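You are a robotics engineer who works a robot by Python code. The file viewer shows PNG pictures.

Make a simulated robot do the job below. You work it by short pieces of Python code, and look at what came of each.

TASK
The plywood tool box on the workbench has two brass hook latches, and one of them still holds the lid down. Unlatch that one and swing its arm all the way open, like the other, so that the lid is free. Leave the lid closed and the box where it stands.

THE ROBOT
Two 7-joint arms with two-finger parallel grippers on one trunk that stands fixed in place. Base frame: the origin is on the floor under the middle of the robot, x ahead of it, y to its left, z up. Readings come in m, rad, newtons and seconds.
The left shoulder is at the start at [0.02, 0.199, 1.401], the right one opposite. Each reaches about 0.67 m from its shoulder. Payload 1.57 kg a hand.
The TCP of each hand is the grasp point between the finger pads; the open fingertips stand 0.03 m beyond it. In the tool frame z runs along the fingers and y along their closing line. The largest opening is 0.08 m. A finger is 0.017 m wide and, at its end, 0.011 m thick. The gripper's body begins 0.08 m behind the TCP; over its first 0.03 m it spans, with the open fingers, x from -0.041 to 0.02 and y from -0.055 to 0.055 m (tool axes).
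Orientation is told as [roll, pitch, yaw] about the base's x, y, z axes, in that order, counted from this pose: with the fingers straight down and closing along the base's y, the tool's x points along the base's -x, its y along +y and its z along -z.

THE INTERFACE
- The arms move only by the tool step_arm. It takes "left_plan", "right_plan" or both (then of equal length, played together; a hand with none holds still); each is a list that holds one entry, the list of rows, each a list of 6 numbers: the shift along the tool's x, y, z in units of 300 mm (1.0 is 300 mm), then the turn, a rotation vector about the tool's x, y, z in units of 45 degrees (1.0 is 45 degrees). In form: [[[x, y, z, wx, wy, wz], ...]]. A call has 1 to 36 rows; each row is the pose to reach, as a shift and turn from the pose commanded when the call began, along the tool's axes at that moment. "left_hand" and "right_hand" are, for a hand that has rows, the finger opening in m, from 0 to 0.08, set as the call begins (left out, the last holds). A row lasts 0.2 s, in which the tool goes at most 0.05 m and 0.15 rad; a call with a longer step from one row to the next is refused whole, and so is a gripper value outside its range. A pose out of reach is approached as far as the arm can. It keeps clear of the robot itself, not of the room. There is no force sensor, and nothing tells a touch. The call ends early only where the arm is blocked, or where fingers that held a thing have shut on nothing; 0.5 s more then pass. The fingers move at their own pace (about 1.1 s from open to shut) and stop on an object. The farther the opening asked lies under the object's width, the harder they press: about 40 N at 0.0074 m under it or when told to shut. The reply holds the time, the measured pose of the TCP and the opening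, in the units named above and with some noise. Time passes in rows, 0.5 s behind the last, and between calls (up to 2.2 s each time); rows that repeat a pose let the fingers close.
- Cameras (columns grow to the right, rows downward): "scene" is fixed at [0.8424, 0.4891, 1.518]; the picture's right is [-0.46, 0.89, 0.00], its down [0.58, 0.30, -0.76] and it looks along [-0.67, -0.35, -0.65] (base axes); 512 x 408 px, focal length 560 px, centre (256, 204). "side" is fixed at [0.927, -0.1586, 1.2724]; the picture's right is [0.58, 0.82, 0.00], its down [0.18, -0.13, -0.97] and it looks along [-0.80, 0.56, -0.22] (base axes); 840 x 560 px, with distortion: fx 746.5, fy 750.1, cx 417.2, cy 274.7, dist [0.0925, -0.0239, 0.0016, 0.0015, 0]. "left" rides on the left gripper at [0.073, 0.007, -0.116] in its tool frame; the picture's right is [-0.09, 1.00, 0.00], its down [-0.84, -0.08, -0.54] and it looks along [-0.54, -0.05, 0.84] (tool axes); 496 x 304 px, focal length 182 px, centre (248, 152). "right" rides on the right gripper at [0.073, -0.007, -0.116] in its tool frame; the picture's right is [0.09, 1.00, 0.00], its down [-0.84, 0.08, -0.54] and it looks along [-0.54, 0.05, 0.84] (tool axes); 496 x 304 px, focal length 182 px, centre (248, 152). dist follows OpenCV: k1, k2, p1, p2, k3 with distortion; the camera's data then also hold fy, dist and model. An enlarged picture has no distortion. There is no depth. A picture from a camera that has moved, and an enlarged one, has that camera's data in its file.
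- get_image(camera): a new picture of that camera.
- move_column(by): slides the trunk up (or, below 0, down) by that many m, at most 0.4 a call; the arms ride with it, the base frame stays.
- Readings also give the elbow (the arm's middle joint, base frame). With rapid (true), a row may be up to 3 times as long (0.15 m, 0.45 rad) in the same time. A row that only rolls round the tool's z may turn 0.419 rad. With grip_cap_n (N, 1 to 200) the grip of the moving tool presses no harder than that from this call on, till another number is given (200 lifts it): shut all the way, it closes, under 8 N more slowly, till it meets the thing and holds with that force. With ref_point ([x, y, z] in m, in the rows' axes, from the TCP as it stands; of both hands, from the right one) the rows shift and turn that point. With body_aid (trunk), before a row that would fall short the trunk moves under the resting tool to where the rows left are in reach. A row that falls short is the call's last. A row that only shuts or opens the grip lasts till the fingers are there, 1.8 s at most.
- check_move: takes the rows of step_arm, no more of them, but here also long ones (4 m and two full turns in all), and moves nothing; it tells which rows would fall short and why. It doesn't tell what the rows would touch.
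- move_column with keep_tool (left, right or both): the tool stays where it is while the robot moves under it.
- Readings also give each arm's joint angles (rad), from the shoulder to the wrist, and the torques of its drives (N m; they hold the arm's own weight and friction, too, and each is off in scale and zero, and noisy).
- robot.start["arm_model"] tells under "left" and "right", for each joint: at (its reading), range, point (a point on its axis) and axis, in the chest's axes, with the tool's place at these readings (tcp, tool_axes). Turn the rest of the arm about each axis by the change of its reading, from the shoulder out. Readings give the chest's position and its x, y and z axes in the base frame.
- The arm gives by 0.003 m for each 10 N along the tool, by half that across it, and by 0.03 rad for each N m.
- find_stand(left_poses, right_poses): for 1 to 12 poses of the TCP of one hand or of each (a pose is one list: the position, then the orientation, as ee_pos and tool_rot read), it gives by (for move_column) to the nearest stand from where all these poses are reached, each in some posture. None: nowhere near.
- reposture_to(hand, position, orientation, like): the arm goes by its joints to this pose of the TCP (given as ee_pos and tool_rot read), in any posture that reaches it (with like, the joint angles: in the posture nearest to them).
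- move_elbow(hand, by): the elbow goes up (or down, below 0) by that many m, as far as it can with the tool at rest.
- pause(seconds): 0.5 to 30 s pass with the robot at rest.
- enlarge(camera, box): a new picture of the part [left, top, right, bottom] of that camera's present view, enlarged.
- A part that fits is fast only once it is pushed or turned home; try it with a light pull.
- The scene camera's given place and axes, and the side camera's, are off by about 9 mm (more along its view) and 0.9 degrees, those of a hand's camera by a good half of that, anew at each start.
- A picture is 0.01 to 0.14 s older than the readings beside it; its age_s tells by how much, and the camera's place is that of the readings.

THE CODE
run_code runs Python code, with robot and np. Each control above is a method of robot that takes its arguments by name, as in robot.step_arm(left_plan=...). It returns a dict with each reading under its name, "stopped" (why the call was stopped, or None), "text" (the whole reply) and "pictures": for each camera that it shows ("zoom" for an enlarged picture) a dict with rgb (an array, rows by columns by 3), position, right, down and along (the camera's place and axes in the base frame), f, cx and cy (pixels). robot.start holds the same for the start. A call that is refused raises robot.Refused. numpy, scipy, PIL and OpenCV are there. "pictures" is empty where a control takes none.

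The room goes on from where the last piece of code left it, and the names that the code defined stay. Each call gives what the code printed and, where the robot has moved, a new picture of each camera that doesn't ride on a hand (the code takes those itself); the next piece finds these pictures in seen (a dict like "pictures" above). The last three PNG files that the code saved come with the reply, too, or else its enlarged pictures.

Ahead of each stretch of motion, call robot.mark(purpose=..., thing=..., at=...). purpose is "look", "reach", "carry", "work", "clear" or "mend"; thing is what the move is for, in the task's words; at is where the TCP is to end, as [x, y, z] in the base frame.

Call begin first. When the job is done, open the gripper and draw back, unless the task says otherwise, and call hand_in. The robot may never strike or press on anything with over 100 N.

Request:
begin()

```text
The code runs in /workdir/runs/start0.
time_s: 0.0
left_ee_pos: [0.2676, 0.35, 1.2209]
left_tool_rot: [0.001, 0.0, 0.0]
left_grip_width: 0.0798
left_joint angles: [0.569, 1.372, -0.332, 2.007, 1.52, -1.864, 0.517]
left_joint torques: [5.76, 6.04, 4.8, 0.24, 0.05, -0.04, -0.07]
left_elbow: [0.0701, 0.4344, 1.3672]
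right_ee_pos: [0.3441, 0.0558, 1.2105]
right_tool_rot: [0.001, -0.001, 0.0]
right_grip_width: 0.0797
right_joint angles: [1.398, -0.147, -1.218, 1.169, 1.255, -1.841, 1.241]
right_joint torques: [9.89, -1.17, 3.98, 1.4, 0.06, -0.02, 0.04]
right_elbow: [0.2521, -0.1383, 1.3689]
trunk travel left (down, up): [-0.776, 0.464]
chest position: [-0.0002, -0.0007, 1.4016]
chest axes: [[1.0, 0.0, 0.0], [0.0, 1.0, 0.0], [0.0, 0.0, 1.0]]
at 0 s; pictures: scene, side
```

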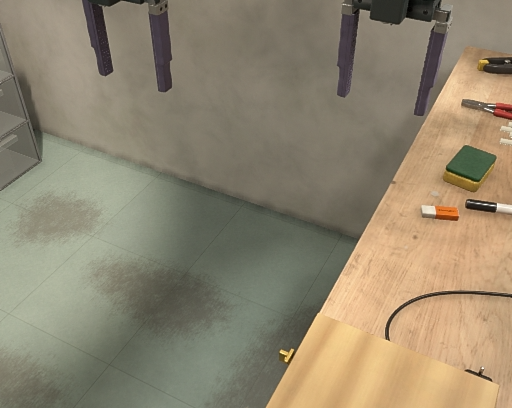

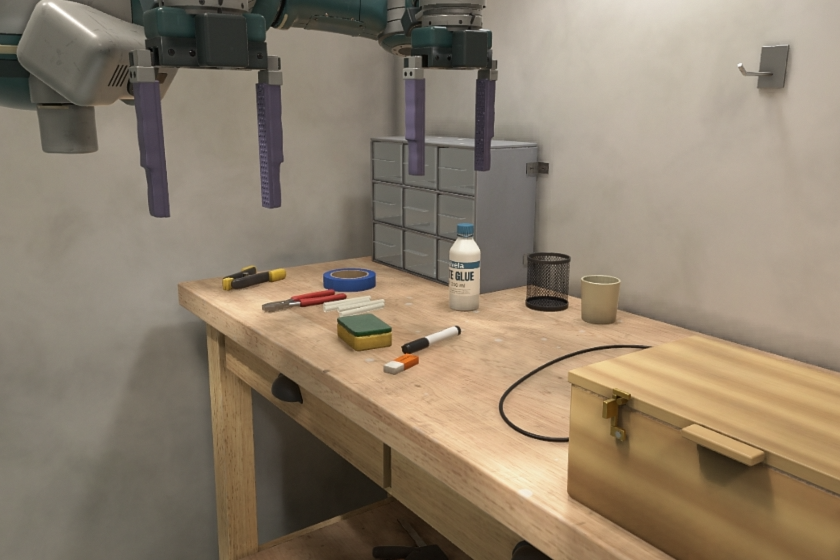

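```python
from PIL import Image
import json
print({k:v for k,v in robot.start.items() if k not in('pictures','text')})
def save(p,name,scale=1):
    im=Image.fromarray(np.asarray(p['rgb']).astype(np.uint8))
    if scale!=1: im=im.resize((int(im.width*scale),int(im.height*scale)),Image.LANCZOS)
    im.save(name)
z1=robot.enlarge(camera='side',box=[570,365,680,465])['pictures']['zoom']
save(z1,'z1.png')
pl=robot.get_image(camera='left')['pictures']['left'];save(pl,'l.png',2)
pr=robot.get_image(camera='right')['pictures']['right'];save(pr,'r.png',2)
for p in (z1,pl,pr): print({k:v for k,v in p.items() if k!='rgb'},p['rgb'].shape)
```

```text
{'stopped': None, 'time_s': 0.0, 'left_ee_pos': [0.2676, 0.35, 1.2209], 'left_tool_rot': [0.001, 0.0, 0.0], 'left_grip_width': 0.0798, 'left_joint angles': [0.569, 1.372, -0.332, 2.007, 1.52, -1.864, 0.517], 'left_joint torques': [5.76, 6.04, 4.8, 0.24, 0.05, -0.04, -0.07], 'left_elbow': [0.0701, 0.4344, 1.3672], 'right_ee_pos': [0.3441, 0.0558, 1.2105], 'right_tool_rot': [0.001, -0.001, 0.0], 'right_grip_width': 0.0797, 'right_joint angles': [1.398, -0.147, -1.218, 1.169, 1.255, -1.841, 1.241], 'right_joint torques': [9.89, -1.17, 3.98, 1.4, 0.06, -0.02, 0.04], 'right_elbow': [0.2521, -0.1383, 1.3689], 'trunk travel left (down, up)': [-0.776, 0.464], 'chest position': [-0.0002, -0.0007, 1.4016], 'chest axes': [[1.0, 0.0, 0.0], [0.0, 1.0, 0.0], [0.0, 0.0, 1.0]], 'arm_model': {'left': {'at': [0.56863, 1.372, -0.33126, 2.00748, 1.51948, -1.86314, 0.51644], 'range': [[-1.15192, 2.96706], [-0.40143, 2.56563], [-2.56563, 2.56563], [0.03491, 2.51327], [-2.86234, 2.86234], [-2.00713, 2.00713], [-3.00197, 3.00197]], 'point': [[0.02, 0.1378, 0.0], [0.02, 0.1989, 0.0], [0.0276, 0.2693, -0.0119], [0.0708, 0.4317, -0.0335], [0.1429, 0.4209, -0.0144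], [0.2679, 0.3499, 0.0289], [0.2679, 0.3499, -0.0261]], 'axis': [[0.0, -1.0, 0.0], [0.8427, 0.0, 0.5384], [-0.1063, -0.9803, 0.1664], [0.2251, -0.1867, -0.9563], [-0.8327, 0.4728, -0.2883], [-0.4937, -0.8696, 0.0], [0.0, 0.0, 1.0]], 'slides': [False, False, False, False, False, False, False], 'tcp': [0.2679, 0.3499, -0.1811], 'tool_axes': [[-1.0, 0.0, 0.0], [0.0, 1.0, 0.0], [0.0, 0.0, -1.0]]}, 'right': {'at': [1.39818, -0.14643, -1.21876, 1.16902, 1.25542, -1.84202, 1.2411], 'range': [[-1.15192, 2.96706], [-0.40143, 2.56563], [-2.56563, 2.56563], [0.03491, 2.51327], [-2.86234, 2.86234], [-2.00713, 2.00713], [-3.00197, 3.00197]], 'point': [[0.02, -0.1378, 0.0], [0.02, -0.1989, 0.0], [0.0899, -0.1885, -0.0122], [0.2511, -0.1397, -0.0311], [0.2974, -0.0813, -0.02], [0.3442, 0.0556, 0.0202], [0.3442, 0.0556, -0.0348]], 'axis': [[0.0, -1.0, 0.0], [-0.1718, 0.0, -0.9851], [0.9746, 0.146, -0.17], [0.2109, -0.3411, 0.9161], [0.3114, 0.9118, 0.2678], [0.9463, -0.3233, 0.0003], [0.0003, -0.0003, -1.0]], 'slides': [False, False, False, False, False, False, False], 'tcp': [0.3442, 0.0556, -0.1898], 'tool_axes': [[-1.0, -0.0005, -0.0003], [-0.0005, 1.0, -0.0003], [0.0003, -0.0003, -1.0]]}}}
{'position': array([ 0.927 , -0.1586,  1.2724]), 'right': array([0.5786, 0.8156, 0.    ]), 'down': array([ 0.1814, -0.1287, -0.9749]), 'along': array([-0.7952,  0.5641, -0.2224]), 'f': 4266.0, 'cx': -752.3, 'cy': -506.1, 'age_s': 0.127} (564, 840, 3)
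{'position': array([0.1952, 0.3571, 1.3356]), 'right': array([ 9.300e-02,  9.957e-01, -2.000e-04]), 'down': array([ 0.8368, -0.078 ,  0.542 ]), 'along': array([ 0.5396, -0.0505, -0.8404]), 'f': 181.9, 'cx': 248.0, 'cy': 152.0, 'age_s': 0.018} (304, 496, 3)
{'position': array([0.272 , 0.0489, 1.3278]), 'right': array([-9.220e-02,  9.957e-01, -8.000e-04]), 'down': array([0.8366, 0.0779, 0.5422]), 'along': array([ 0.54  ,  0.0493, -0.8403]), 'f': 181.9, 'cx': 248.0, 'cy': 152.0, 'age_s': 0.026} (304, 496, 3)
at 0 s; pictures: z1.png, l.png, r.png
```

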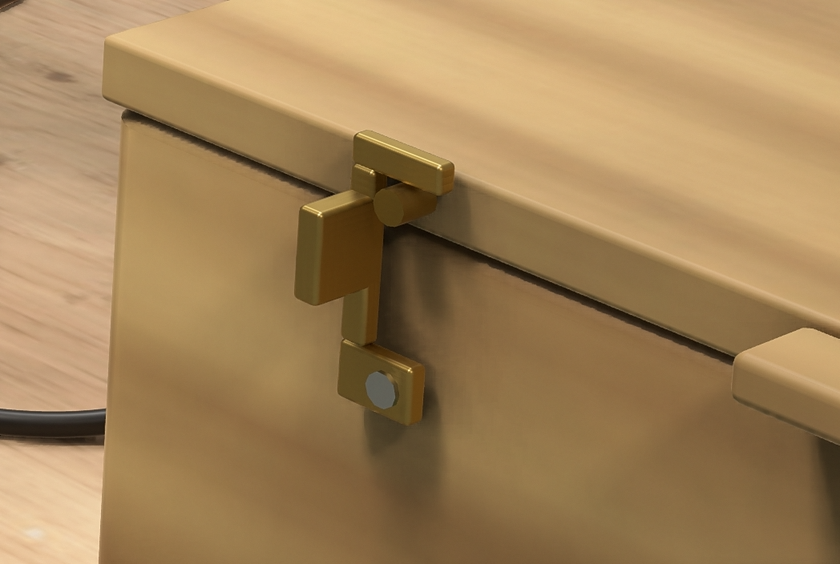

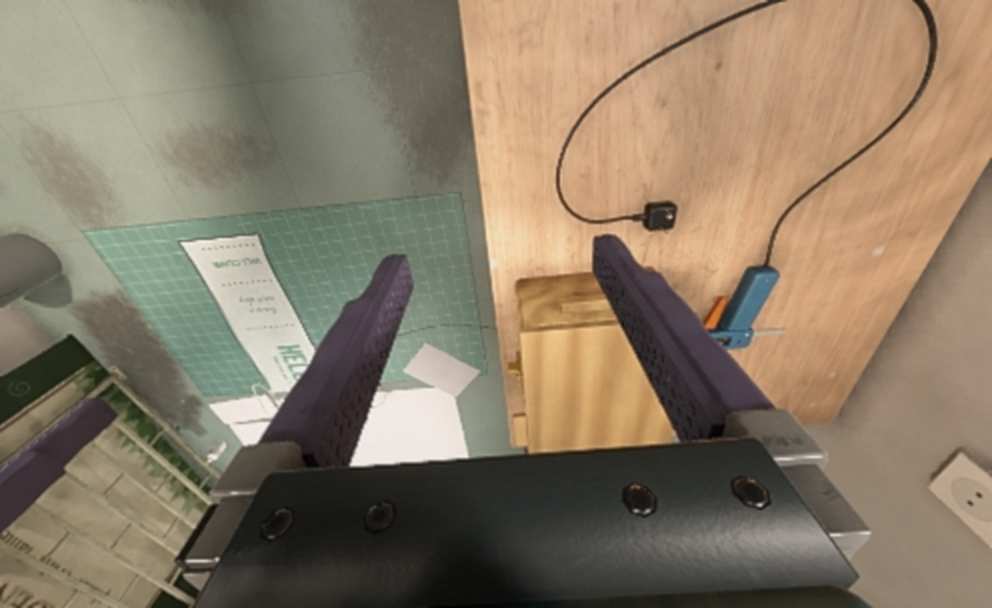

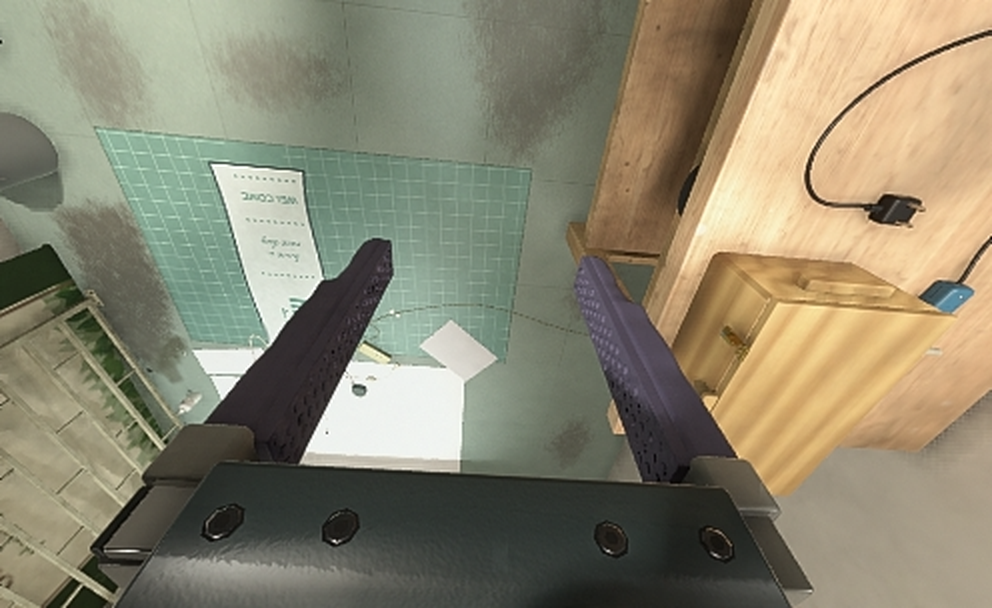

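```python
z2=robot.enlarge(camera='scene',box=[250,305,340,395])['pictures']['zoom'];save(z2,'z2.png')
z3=robot.enlarge(camera='right',box=[330,135,410,215])['pictures']['zoom'];save(z3,'z3.png')
z4=robot.enlarge(camera='left',box=[230,150,310,230])['pictures']['zoom'];save(z4,'z4.png')
for p in (z2,z3,z4): print({k:v for k,v in p.items() if k!='rgb'},p['rgb'].shape)
for n,p in robot.start['pictures'].items(): print(n,{k:v for k,v in p.items() if k!='rgb'})
```

```text
{'position': array([0.8424, 0.4891, 1.518 ]), 'right': array([-0.4605,  0.8876,  0.    ]), 'down': array([ 0.577 ,  0.2994, -0.7599]), 'along': array([-0.6745, -0.35  , -0.65  ]), 'f': 2540.9, 'cx': 79.2, 'cy': -457.9, 'age_s': 0.078} (408, 512, 3)
{'position': array([0.272 , 0.0489, 1.3278]), 'right': array([-9.220e-02,  9.957e-01, -8.000e-04]), 'down': array([0.8366, 0.0779, 0.5422]), 'along': array([ 0.54  ,  0.0493, -0.8403]), 'f': 691.1, 'cx': -215.6, 'cy': 64.6, 'age_s': 0.026} (304, 496, 3)
{'position': array([0.1952, 0.3571, 1.3356]), 'right': array([ 9.300e-02,  9.957e-01, -2.000e-04]), 'down': array([ 0.8368, -0.078 ,  0.542 ]), 'along': array([ 0.5396, -0.0505, -0.8404]), 'f': 691.1, 'cx': 164.4, 'cy': 7.6, 'age_s': 0.018} (304, 496, 3)
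scene {'position': array([0.8424, 0.4891, 1.518 ]), 'right': array([-0.4605,  0.8876,  0.    ]), 'down': array([ 0.577 ,  0.2994, -0.7599]), 'along': array([-0.6745, -0.35  , -0.65  ]), 'f': 560.5, 'cx': 256.0, 'cy': 204.0, 'age_s': 0.078}
right {'position': array([0.272 , 0.0489, 1.3278]), 'right': array([-9.220e-02,  9.957e-01, -8.000e-04]), 'down': array([0.8366, 0.0779, 0.5422]), 'along': array([ 0.54  ,  0.0493, -0.8403]), 'f': 181.9, 'cx': 248.0, 'cy': 152.0, 'age_s': 0.026}
left {'position': array([0.1952, 0.3571, 1.3356]), 'right': array([ 9.300e-02,  9.957e-01, -2.000e-04]), 'down': array([ 0.8368, -0.078 ,  0.542 ]), 'along': array([ 0.5396, -0.0505, -0.8404]), 'f': 181.9, 'cx': 248.0, 'cy': 152.0, 'age_s': 0.018}
side {'position': array([ 0.927 , -0.1586,  1.2724]), 'right': array([0.5786, 0.8156, 0.    ]), 'down': array([ 0.1814, -0.1287, -0.9749]), 'along': array([-0.7952,  0.5641, -0.2224]), 'f': 746.5, 'cx': 417.2, 'cy': 274.7, 'fy': 750.1, 'dist': array([ 0.0925, -0.0239,  0.0016,  0.0015,  0.    ]), 'model': 'radial', 'age_s': 0.127}
at 0 s; pictures: z2.png, z3.png, z4.png
```

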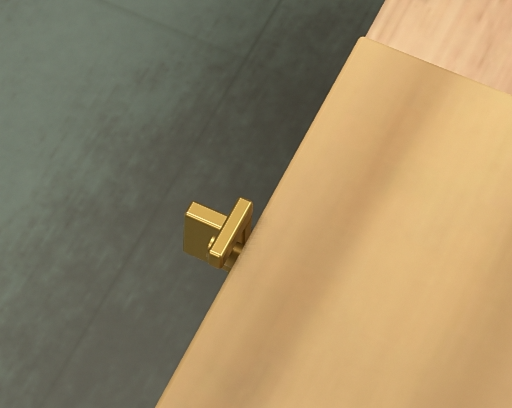

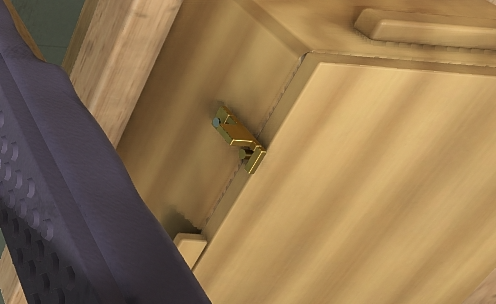

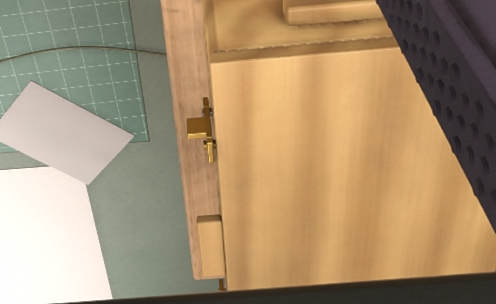

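```python
def ray(p,u,v):
    d=np.array(p['along'])+np.array(p['right'])*(u-p['cx'])/p['f']+np.array(p['down'])*(v-p['cy'])/p.get('fy',p['f'])
    return np.array(p['position'],float),d/np.linalg.norm(d)
def tri(obs):
    A=np.zeros((3,3));b=np.zeros(3);rs=[ray(*o) for o in obs]
    for o,d in rs:
        M=np.eye(3)-np.outer(d,d);A+=M;b+=M@o
    X=np.linalg.solve(A,b)
    return X.round(4),[round(float(np.linalg.norm(np.cross(X-o,d))),4) for o,d in rs]
def proj(p,X):
    d=np.array(X)-np.array(p['position']);z=d@p['along']
    return np.array([p['cx']+p['f']*(d@p['right'])/z,p['cy']+p.get('fy',p['f'])*(d@p['down'])/z])
print('lid corner top',tri([(z1,106,37),(z2,362,37),(z3,320,62),(z4,211,63)]))
print('hook top far-left',tri([(z1,362,131),(z2,246,200),(z3,261,149)]))
print('hook tip',tri([(z1,448,163),(z2,216,254),(z3,250,172),(z4,211,161)]))
print('tab top outer',tri([(z1,311,209),(z2,190,209),(z4,188,128)]))
print('pivot',tri([(z1,379,390),(z3,216,122)]))
za=robot.enlarge(camera='right',box=[350,155,384,183])['pictures']['zoom'];save(za,'za.png',2)
zb=robot.enlarge(camera='left',box=[245,170,279,198])['pictures']['zoom'];save(zb,'zb.png',2)
zc=robot.enlarge(camera='side',box=[560,330,840,560])['pictures']['zoom'];save(zc,'zc.png',1.5)
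```

```text
lid corner top (array([0.4475, 0.3628, 1.0111]), [0.0073, 0.0052, 0.004, 0.0026])
hook top far-left (array([0.5084, 0.3579, 1.0149]), [0.0069, 0.0047, 0.0057])
hook tip (array([0.5246, 0.358 , 1.0145]), [0.007, 0.0047, 0.0044, 0.0025])
tab top outer (array([0.5069, 0.3464, 1.0041]), [0.0066, 0.0059, 0.0051])
pivot (array([0.5164, 0.3501, 0.9798]), [0.0039, 0.0039])
at 0 s; pictures: za.png, zb.png, zc.png
```

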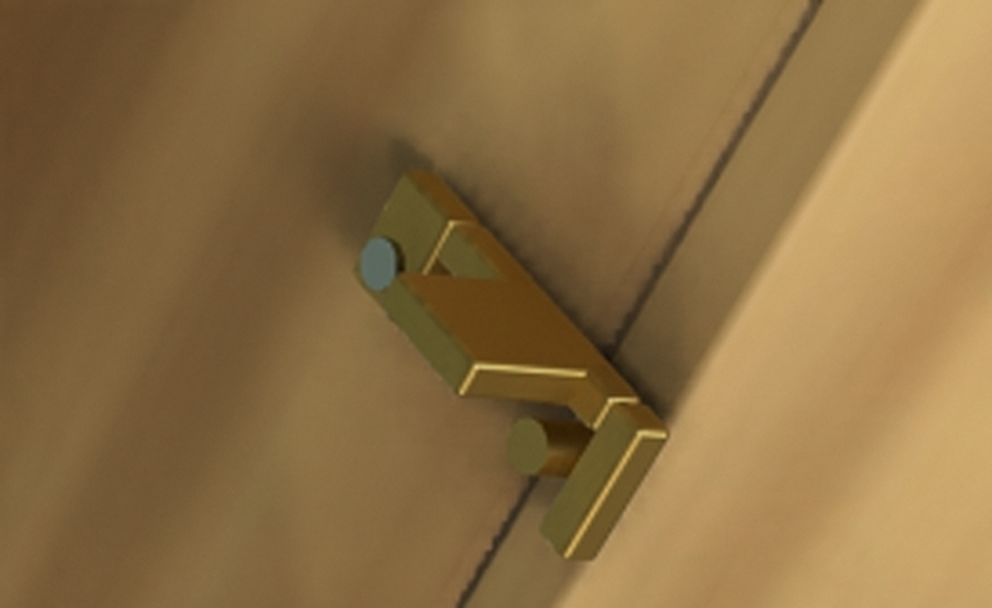

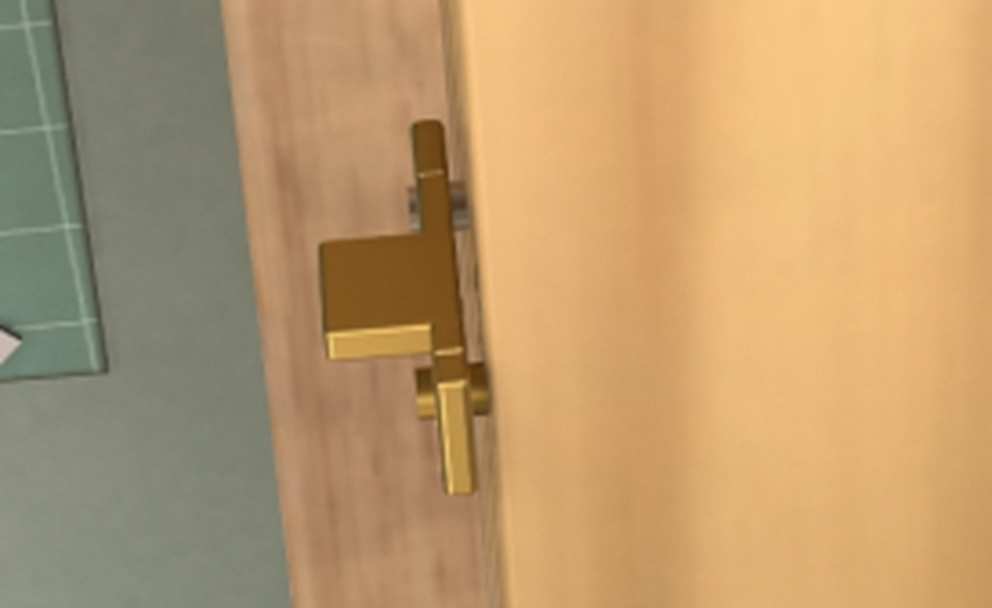

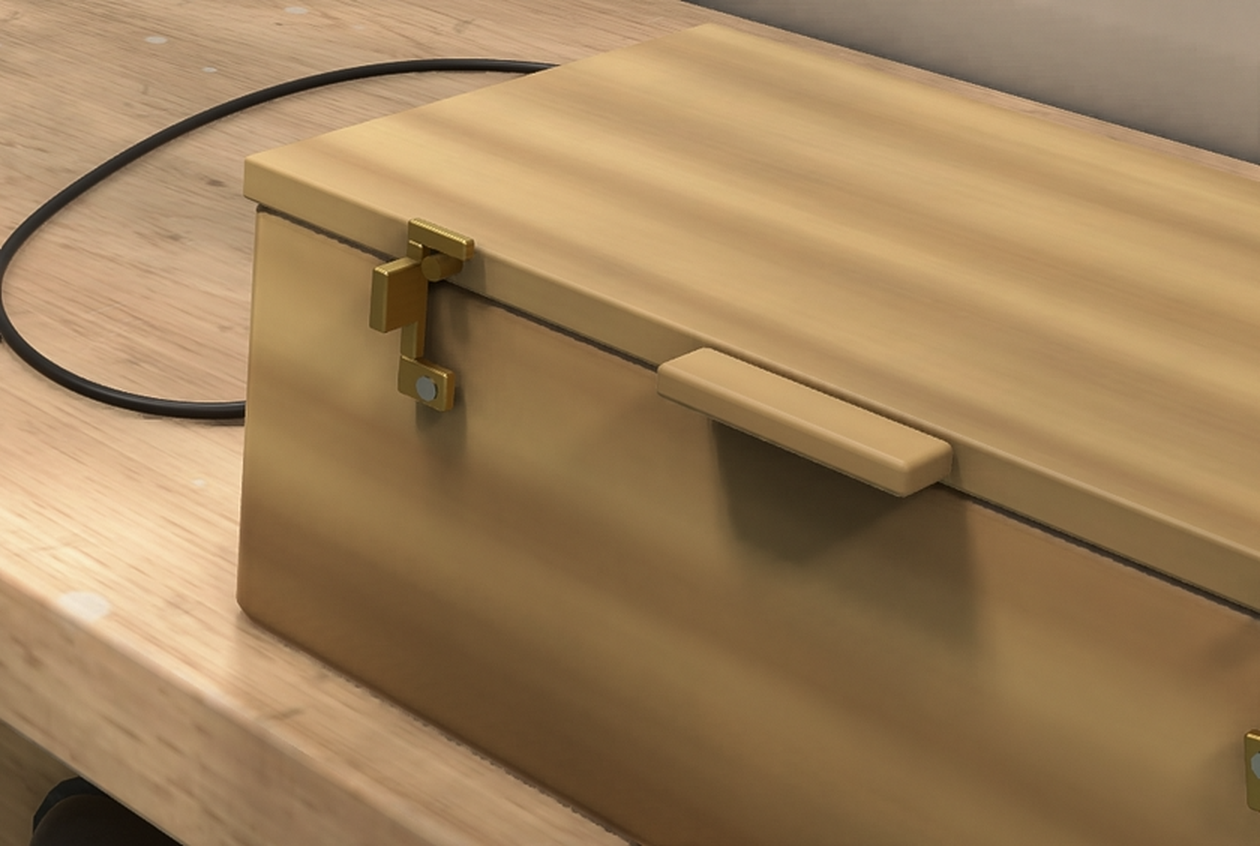

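```python
f1=robot.enlarge(camera='side',box=[370,60,540,190])['pictures']['zoom'];save(f1,'f1.png',1.5)
f2=robot.enlarge(camera='side',box=[110,80,320,230])['pictures']['zoom'];save(f2,'f2.png',1.5)
f3=robot.enlarge(camera='scene',box=[320,10,470,130])['pictures']['zoom'];save(f3,'f3.png',2)
f4=robot.enlarge(camera='scene',box=[60,0,210,120])['pictures']['zoom']
```

```text
at 0 s; pictures: f1.png, f2.png, f3.png
```

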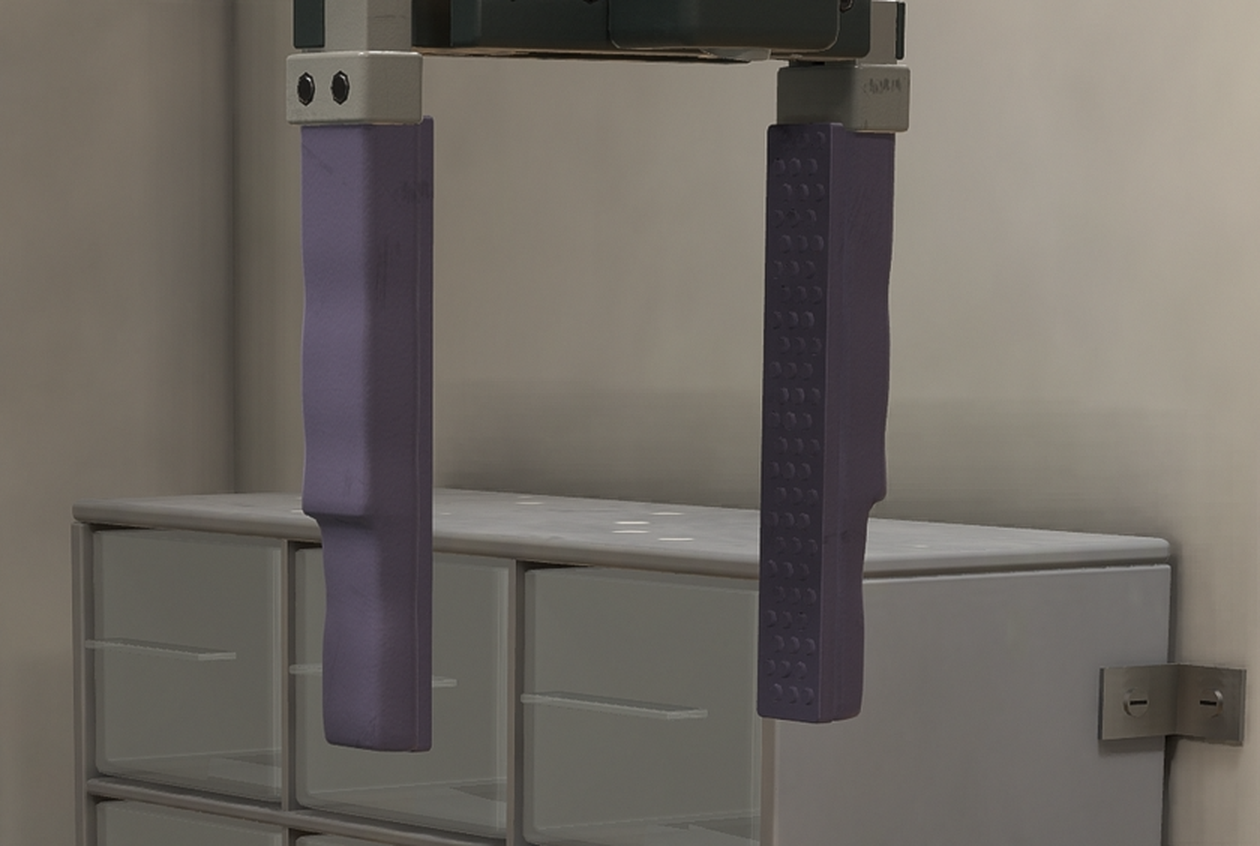

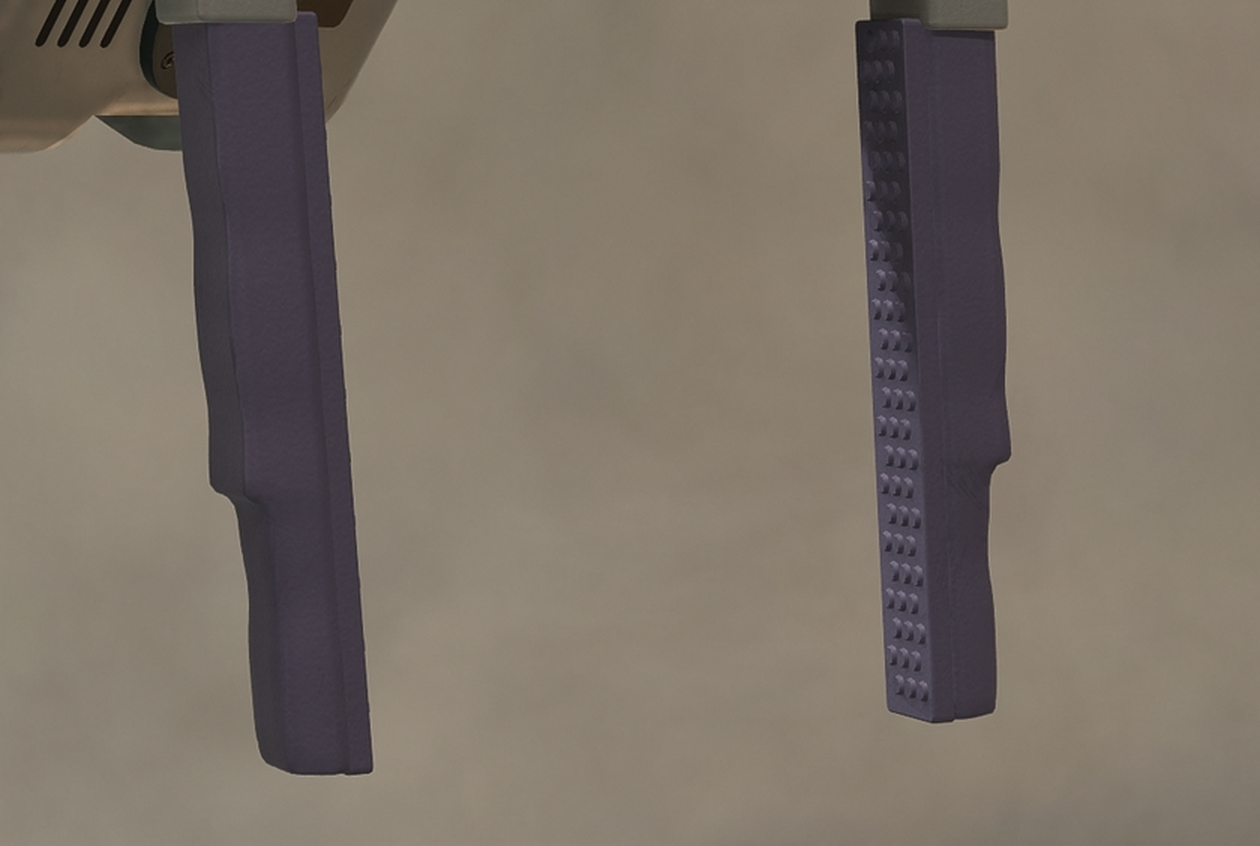

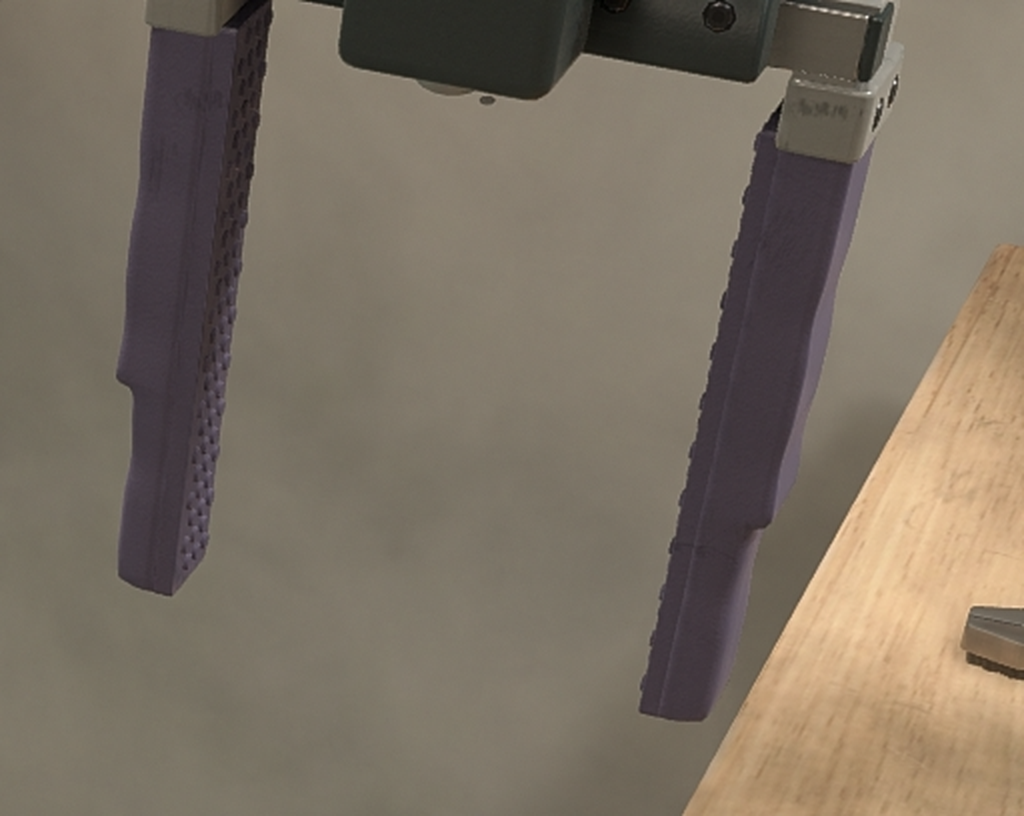

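```python
save(f4,'f4.png',2)
f5=robot.enlarge(camera='left',box=[160,100,340,200])['pictures']['zoom'];save(f5,'f5.png',2)
f6=robot.enlarge(camera='right',box=[160,100,340,200])['pictures']['zoom'];save(f6,'f6.png',2)
for nm,p,s,c in (('f1',f1,1.5,(0.2678,0.35,1.1906)),('f2',f2,1.5,(0.3442,0.0557,1.181)),('f3',f3,2,(0.2678,0.35,1.1906)),('f4',f4,2,(0.3442,0.0557,1.181)),('f5',f5,2,(0.2678,0.35,1.1906)),('f6',f6,2,(0.3442,0.0557,1.181))):
    print(nm,[((sx,sy),(proj(p,np.array(c)+[sx*0.0085,sy*0.04,0])*s).round().tolist()) for sy in(-1,1) for sx in (-1,1)])
```

```text
f1 [((-1, -1), [357.0, 785.0]), ((1, -1), [417.0, 794.0]), ((-1, 1), [733.0, 758.0]), ((1, 1), [796.0, 766.0])]
f2 [((-1, -1), [325.0, 804.0]), ((1, -1), [364.0, 820.0]), ((-1, 1), [865.0, 756.0]), ((1, 1), [913.0, 770.0])]
f3 [((-1, -1), [191.0, 514.0]), ((1, -1), [157.0, 557.0]), ((-1, 1), [641.0, 621.0]), ((1, 1), [613.0, 668.0])]
f4 [((-1, -1), [355.0, 453.0]), ((1, -1), [297.0, 491.0]), ((-1, 1), [703.0, 547.0]), ((1, 1), [649.0, 587.0])]
f5 [((-1, -1), [227.0, 181.0]), ((1, -1), [250.0, 273.0]), ((-1, 1), [736.0, 137.0]), ((1, 1), [732.0, 234.0])]
f6 [((-1, -1), [236.0, 130.0]), ((1, -1), [240.0, 226.0]), ((-1, 1), [741.0, 173.0]), ((1, 1), [718.0, 265.0])]
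at 0 s; pictures: f4.png, f5.png, f6.png
```

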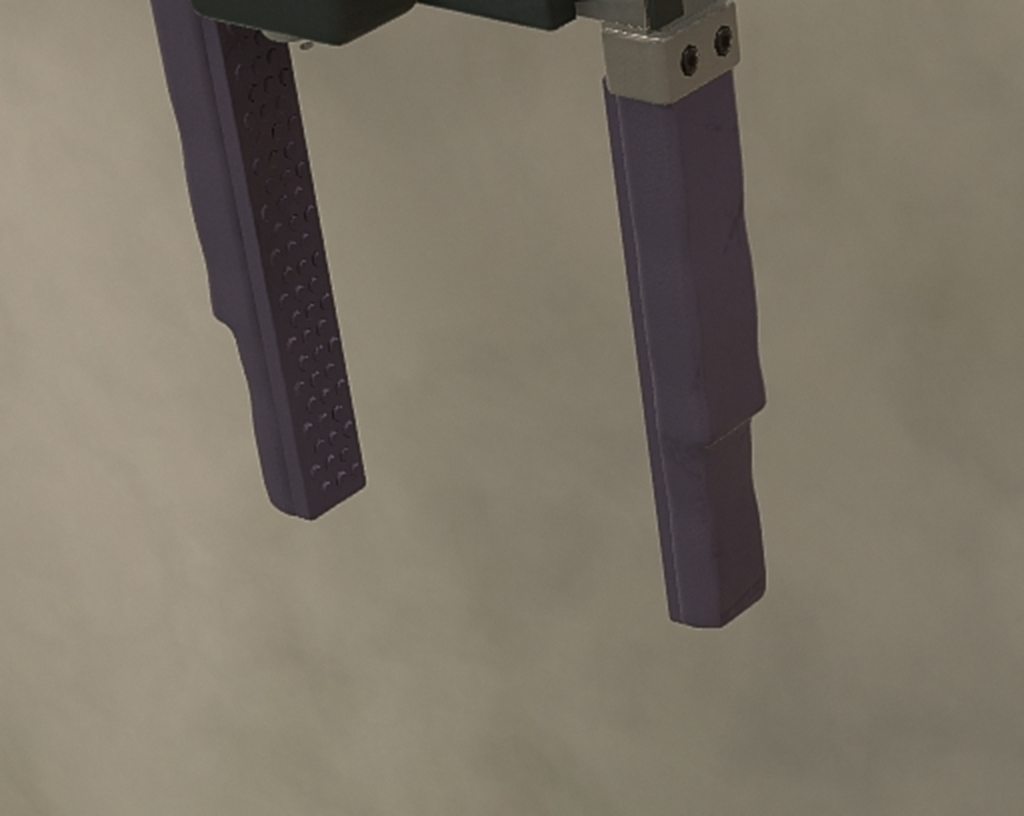

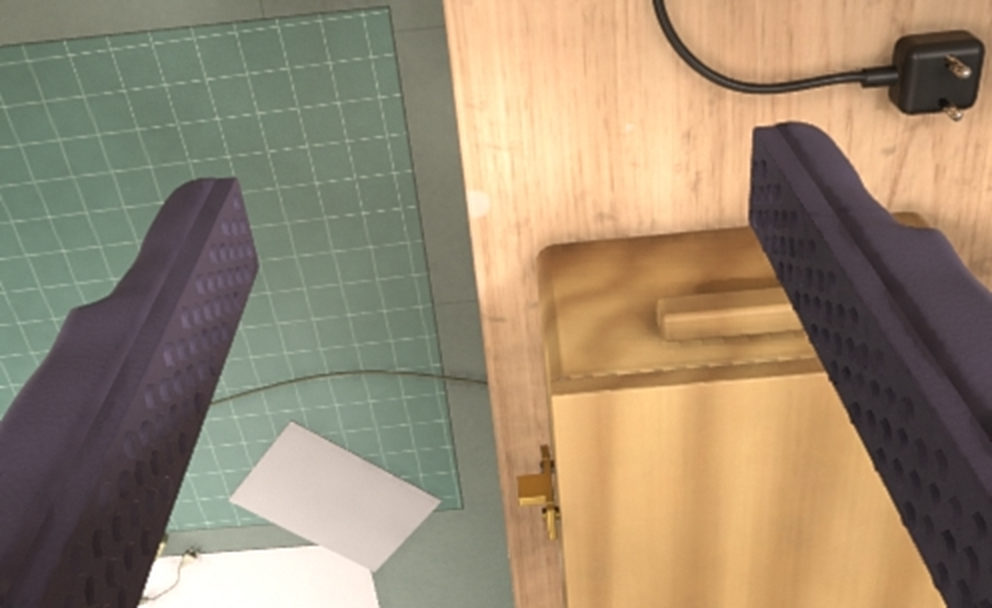

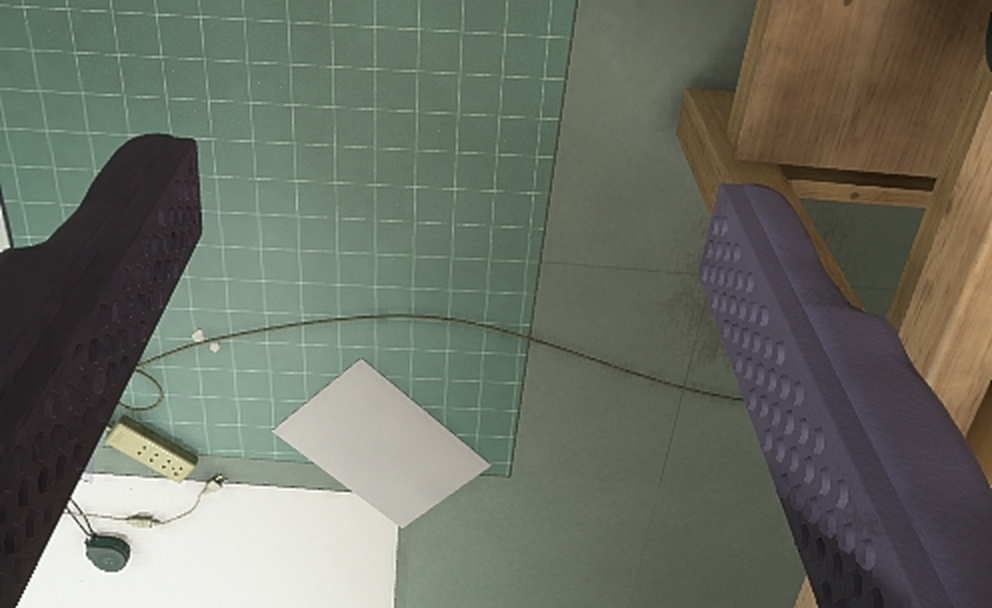

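```python
from scipy.optimize import least_squares
from scipy.spatial.transform import Rotation as Rot
def corr(p,e):
    R=np.array([p['right'],p['down'],p['along']]).T
    R2=R@Rot.from_rotvec(e[3:]).as_matrix()
    q={k:v for k,v in p.items() if k!='rgb'}
    q.update(position=np.array(p['position'])+R@e[:3],right=R2[:,0],down=R2[:,1],along=R2[:,2]);return q
Lc=np.array((0.2678,0.3497,1.1906));Rc=np.array((0.3442,0.0555,1.1812))
def ft(c,sx,sy): return c+[sx*0.0083,sy*0.0406,0]
known=[('side',f1,1.5,(430,750),ft(Lc,1,-1)),('side',f1,1.5,(758,715),ft(Lc,-1,1)),('side',f1,1.5,(819,723),ft(Lc,1,1)),
('side',f2,1.5,(373,772),ft(Rc,1,-1)),('side',f2,1.5,(887,710),ft(Rc,-1,1)),('side',f2,1.5,(934,723),ft(Rc,1,1)),
('scene',f3,2,(172,596),ft(Lc,1,-1)),('scene',f3,2,(205,555),ft(Lc,-1,-1)),('scene',f3,2,(639,712),ft(Lc,1,1)),
('scene',f4,2,(311,520),ft(Rc,1,-1)),('scene',f4,2,(367,485),ft(Rc,-1,-1)),('scene',f4,2,(670,620),ft(Rc,1,1)),
('left',f5,2,(237,178),ft(Lc,-1,-1)),('left',f5,2,(259,267),ft(Lc,1,-1)),('left',f5,2,(754,127),ft(Lc,-1,1)),('left',f5,2,(750,222),ft(Lc,1,1)),
('right',f6,2,(196,139),ft(Rc,-1,-1)),('right',f6,2,(202,233),ft(Rc,1,-1)),('right',f6,2,(720,184),ft(Rc,-1,1)),('right',f6,2,(699,274),ft(Rc,1,1))]
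obs={
'lidc':[('side',z1,1,(105,37)),('scene',z2,1,(362,36)),('right',z3,1,(320,62)),('left',z4,1,(211,63))],
'hook_tl_out':[('side',z1,1,(355,133)),('scene',z2,1,(241,198)),('right',za,2,(642,433)),('left',zb,2,(440,383))],
'hook_tip_out':[('side',z1,1,(443,167)),('scene',z2,1,(210,253)),('right',za,2,(565,558)),('left',zb,2,(447,494))],
'tab_top_out_mx':[('side',z1,1,(301,206)),('scene',z2,1,(193,202)),('right',za,2,(477,365)),('left',zb,2,(327,333))],
'tab_top_out_px':[('side',z1,1,(320,214)),('scene',z2,1,(186,214)),('right',za,2,(460,394)),('left',zb,2,(329,359))],
'tab_bot_out_mx':[('side',z1,1,(294,298)),('right',za,2,(398,273)),('left',zb,2,(320,242))],
'peg':[('side',z1,1,(388,208)),('right',za,2,(527,446)),('left',zb,2,(418,394))],
'pivot':[('side',z1,1,(379,390)),('right',za,2,(378,263)),('left',zb,2,(410,208))],
'pap1':[('left',f5,2,(292,421)),('right',f6,2,(362,358))],
'pap2':[('left',f5,2,(441,501)),('right',f6,2,(490,465))],
'pap3':[('left',f5,2,(229,499)),('right',f6,2,(273,431))],
'matc':[('left',pl,2,(84,232)),('right',pr,2,(95,128))],
'matd':[('left',pl,2,(461,192)),('right',pr,2,(532,169))],
}
cams=['side','scene','left','right']
def bundle(known,obs):
    names=list(obs)
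    X0=[tri([(p,uv[0]/s,uv[1]/s) for c,p,s,uv in obs[n]])[0] for n in names]
    def res(x):
        E={c:x[6*i:6*i+6] for i,c in enumerate(cams)};r=[]
        for c in cams:
            k=1 if c in('side','scene') else .55
            r+=list(E[c][:3]/(np.array([.005,.005,.009])*k))+list(E[c][3:]/(0.009*k))
        def rr(c,p,s,uv,X,sig):
            q=corr(p,E[c]);z=(X-q['position'])@q['along']
            return list((proj(q,X)-np.array(uv)/s)/q['f']*z/sig)
        for c,p,s,uv,X in known: r+=rr(c,p,s,uv,X,0.0007)
        for i,n in enumerate(names):
            X=x[24+3*i:27+3*i];far=n[:3] in('pap','mat')
            for c,p,s,uv in obs[n]: r+=rr(c,p,s,uv,X,0.005 if far else 0.0006)
            if far: r.append((X[2]-0.001)/0.004)
        return np.array(r)
    s=least_squares(res,np.concatenate([np.zeros(24)]+X0))
    C=np.linalg.inv(s.jac.T@s.jac);sd=np.sqrt(np.diag(C))
    E={c:s.x[6*i:6*i+6] for i,c in enumerate(cams)};P={n:s.x[24+3*i:27+3*i] for i,n in enumerate(names)}
    print('rms',np.sqrt(np.mean(s.fun**2)),'max',np.abs(s.fun).max())
    for c in cams: print(c,E[c].round(4))
    for i,n in enumerate(names): print(n,P[n].round(4),sd[24+3*i:27+3*i].round(4))
    return E,P
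E,P=bundle(known,obs)
def onplane(q,u,v,n,d):
    o,r=ray(q,u,v);n=np.array(n,float);return o+r*(d-o@n)/(r@n)
zl=P['lidc'][2]
for c,p,s,uv in (('scene',z2,1,(157,407)),('left',z4,1,(227,290)),('right',z3,1,(193,272)),('side',zc,1.5,(710,24)),('scene',z2,1,(511,94))):
    X=onplane(corr(p,E[c]),uv[0]/s,uv[1]/s,(0,0,1),zl);d=X-P['lidc'];print(c,X.round(4),np.degrees(np.arctan2(d[1],d[0])))
print('box bottom',onplane(corr(zc,E['side']),240/1.5,610/1.5,(0,1,0),P['lidc'][1]+.001))
```

```text
rms 0.3590167385256268 max 1.5389574422788679
side [ 0.0005  0.0037  0.0001 -0.0045 -0.0048 -0.0008]
scene [-0.0029 -0.0034  0.0023  0.0054 -0.     -0.0038]
left [-0.0036  0.0018  0.0006  0.0043  0.0067  0.0051]
right [ 0.0042 -0.0018  0.0022 -0.0012  0.0013 -0.0011]
lidc [0.445  0.3602 1.011 ] [0.0008 0.0006 0.0008]
hook_tl_out [0.5052 0.3544 1.0146] [0.0009 0.0007 0.0009]
hook_tip_out [0.5224 0.3544 1.0145] [0.0009 0.0007 0.0009]
tab_top_out_mx [0.5053 0.3423 1.0051] [0.0009 0.0007 0.0009]
tab_top_out_px [0.5092 0.3423 1.0051] [0.0009 0.0007 0.0009]
tab_bot_out_mx [0.5052 0.3421 0.9897] [0.0009 0.0008 0.001 ]
peg [0.5148 0.3518 1.0058] [0.0009 0.0008 0.001 ]
pivot [0.5147 0.3526 0.9745] [0.001  0.0008 0.001 ]
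pap1 [ 1.2257e+00 -5.8800e-02  1.2000e-03] [0.0077 0.005  0.004 ]
pap2 [1.4329e+00 1.6980e-01 1.1000e-03] [0.0088 0.005  0.004 ]
pap3 [ 1.3906e+00 -2.0540e-01  1.2000e-03] [0.0087 0.0054 0.004 ]
matc [ 5.6230e-01 -1.2523e+00  1.2000e-03] [0.0062 0.009  0.004 ]
matd [0.5529 0.2042 0.0012] [0.0052 0.0045 0.004 ]
scene [0.5613 0.3601 1.011 ] -0.03831519989643935
left [0.6606 0.3599 1.011 ] -0.06290846810816338
right [0.6129 0.3606 1.011 ] 0.1498871517863168
side [0.4443 0.5604 1.011 ] 90.18507859099672
scene [0.4444 0.3997 1.011 ] 90.83766987554894
box bottom [0.45039242 0.36118014 0.88290232]
at 0 s; pictures: none, as the robot has not moved
```

```python
R0=np.diag([-1.,1,-1])
def Rof(rpy): return Rot.from_euler('xyz',rpy).as_matrix()@R0
def toolR(a,b):
    a,b=np.radians([a,b]);y=np.array([-np.cos(a),0,-np.sin(a)])
    z=np.cos(b)*np.array([np.sin(a),0,-np.cos(a)])+np.sin(b)*np.array([0,1,0.])
    return np.array([np.cross(y,z),y,z]).T
cmd=[np.array([0.2678,0.3499,1.2208]),R0.copy()]
def rows(ts):
    p0,Rr=cmd
    return [[list(map(float,np.r_[Rr.T@(p-p0)/0.3,Rot.from_matrix(Rr.T@R).as_rotvec()/(np.pi/4)])) for p,R in ts]]
def line(p,R,n,frm=None):
    p0,Rr=frm or cmd;w=Rot.from_matrix(Rr.T@R).as_rotvec();out=[]
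    for i in range(1,n+1):
        t=i/n;s=t*t*(3-2*t);out.append((p0+(p-p0)*s,Rr@Rot.from_rotvec(w*s).as_matrix()))
    return out
A=30;Rw=toolR(A,6);W=0.03
piv=np.array([0.5147,0,0.9745]);YC=0.3492
def arm(th,u,r):
    t=np.radians(th);return piv+np.array([u*np.cos(t)-r*np.sin(t),0,u*np.sin(t)+r*np.cos(t)])
corner_t=np.array([-0.0085,-W/2,0.03])   # box-side tip corner of the pulling pad
fd=np.array([np.sin(np.radians(A)),0,-np.cos(np.radians(A))])
def tcp_at(th,gap=0):
    e=arm(th,-0.0055,0.0306)+fd*0.007 if th<A else arm(th,-0.0055,0.0236)
    e=e-Rw[:,1]*gap;e[1]=YC
    return e-Rw@corner_t
p_in=tcp_at(0,0.005);p_pre=p_in-Rw[:,2]*0.03
print(p_in,p_pre,tcp_at(80),tcp_at(110))
ts=line(p_pre,Rw,18)+[(p_in,Rw)]+[(tcp_at(t),Rw) for t in range(0,111,10)]
print(robot.check_move(left_plan=rows(ts))['text'])
```

```text
[0.48956616 0.33761071 1.0191068 ] [0.47464834 0.33447486 1.04494524] [0.46303951 0.33761071 0.99075063] [0.4669404  0.33761071 0.978829  ]
every row is in reach
at 0 s; pictures: scene, side
```

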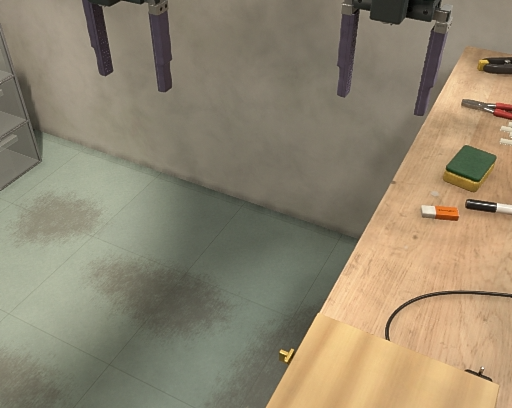

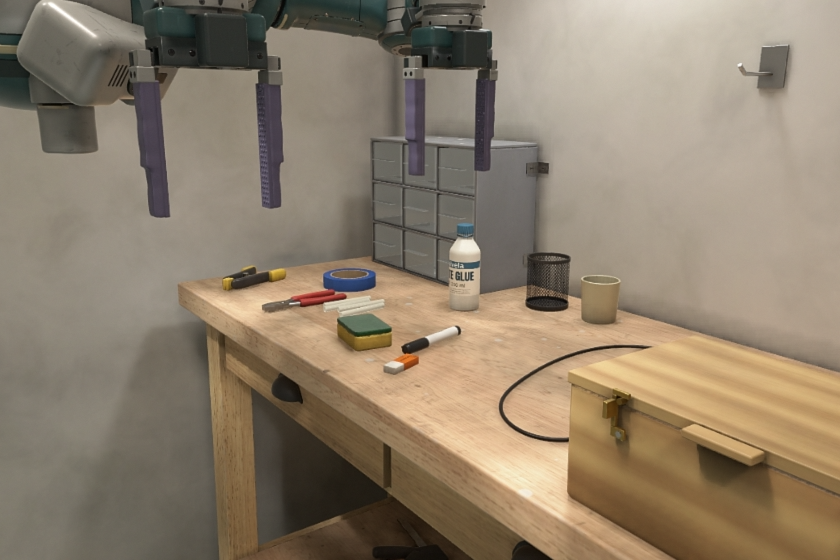

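```python
def go(ts,**k):
    r=robot.step_arm(left_plan=rows(ts),**k)
    cmd[0],cmd[1]=ts[-1][0].copy(),ts[-1][1].copy()
    print(r['text']);print('cmd',cmd[0].round(4),'rot err',Rot.from_matrix(Rof(r['left_tool_rot'])@cmd[1].T).as_rotvec().round(4))
    return r
robot.mark(purpose='reach',thing='the brass hook latch that holds the lid',at=p_in.tolist())
r1=go(line(p_pre,Rw,18),left_hand=W)
pl1=robot.get_image(camera='left')['pictures']['left'];save(pl1,'l.png',2)
def zoom_at(cam,base,X,w,h):
    u,v=proj(corr(base,E[cam]),X)
    return robot.enlarge(camera=cam,box=[int(u-w/2),int(v-h/2),int(u+w/2),int(v+h/2)])['pictures']['zoom']
g1=zoom_at('left',pl1,(0.505,0.35,1.0),100,62);save(g1,'g1.png',2)
g2=zoom_at('left',pl1,(0.78,0.355,0.985),60,37);save(g2,'g2.png',2)
```

```text
time_s: 4.2
left_ee_pos: [0.4747, 0.3355, 1.0434]
left_tool_rot: [-0.526, -0.089, 1.62]
left_grip_width: 0.0303
left_joint angles: [0.564, 0.595, -0.435, 1.203, 0.529, -1.084, 1.765]
left_joint torques: [10.23, 3.79, 3.08, 3.23, -0.25, 0.44, -0.04]
left_elbow: [0.1479, 0.3245, 1.2419]
right_ee_pos: [0.3441, 0.0558, 1.2104]
right_tool_rot: [0.001, -0.001, 0.0]
right_grip_width: 0.0797
right_joint angles: [1.398, -0.147, -1.218, 1.169, 1.255, -1.841, 1.241]
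right_joint torques: [9.66, -0.87, 3.88, 1.24, 0.05, -0.03, 0.05]
right_elbow: [0.2521, -0.1383, 1.3689]
left joints allow a turn about the tool's z of: [5.411, -3.142]
trunk travel left (down, up): [-0.776, 0.464]
chest position: [-0.0002, -0.0007, 1.4016]
chest axes: [[1.0, 0.0, 0.0], [0.0, 1.0, 0.0], [0.0, 0.0, 1.0]]
cmd [0.4746 0.3345 1.0449] rot err [-0.0016 -0.0001 -0.0033]
at 4 s; pictures: scene, side, l.png, g1.png, g2.png
```

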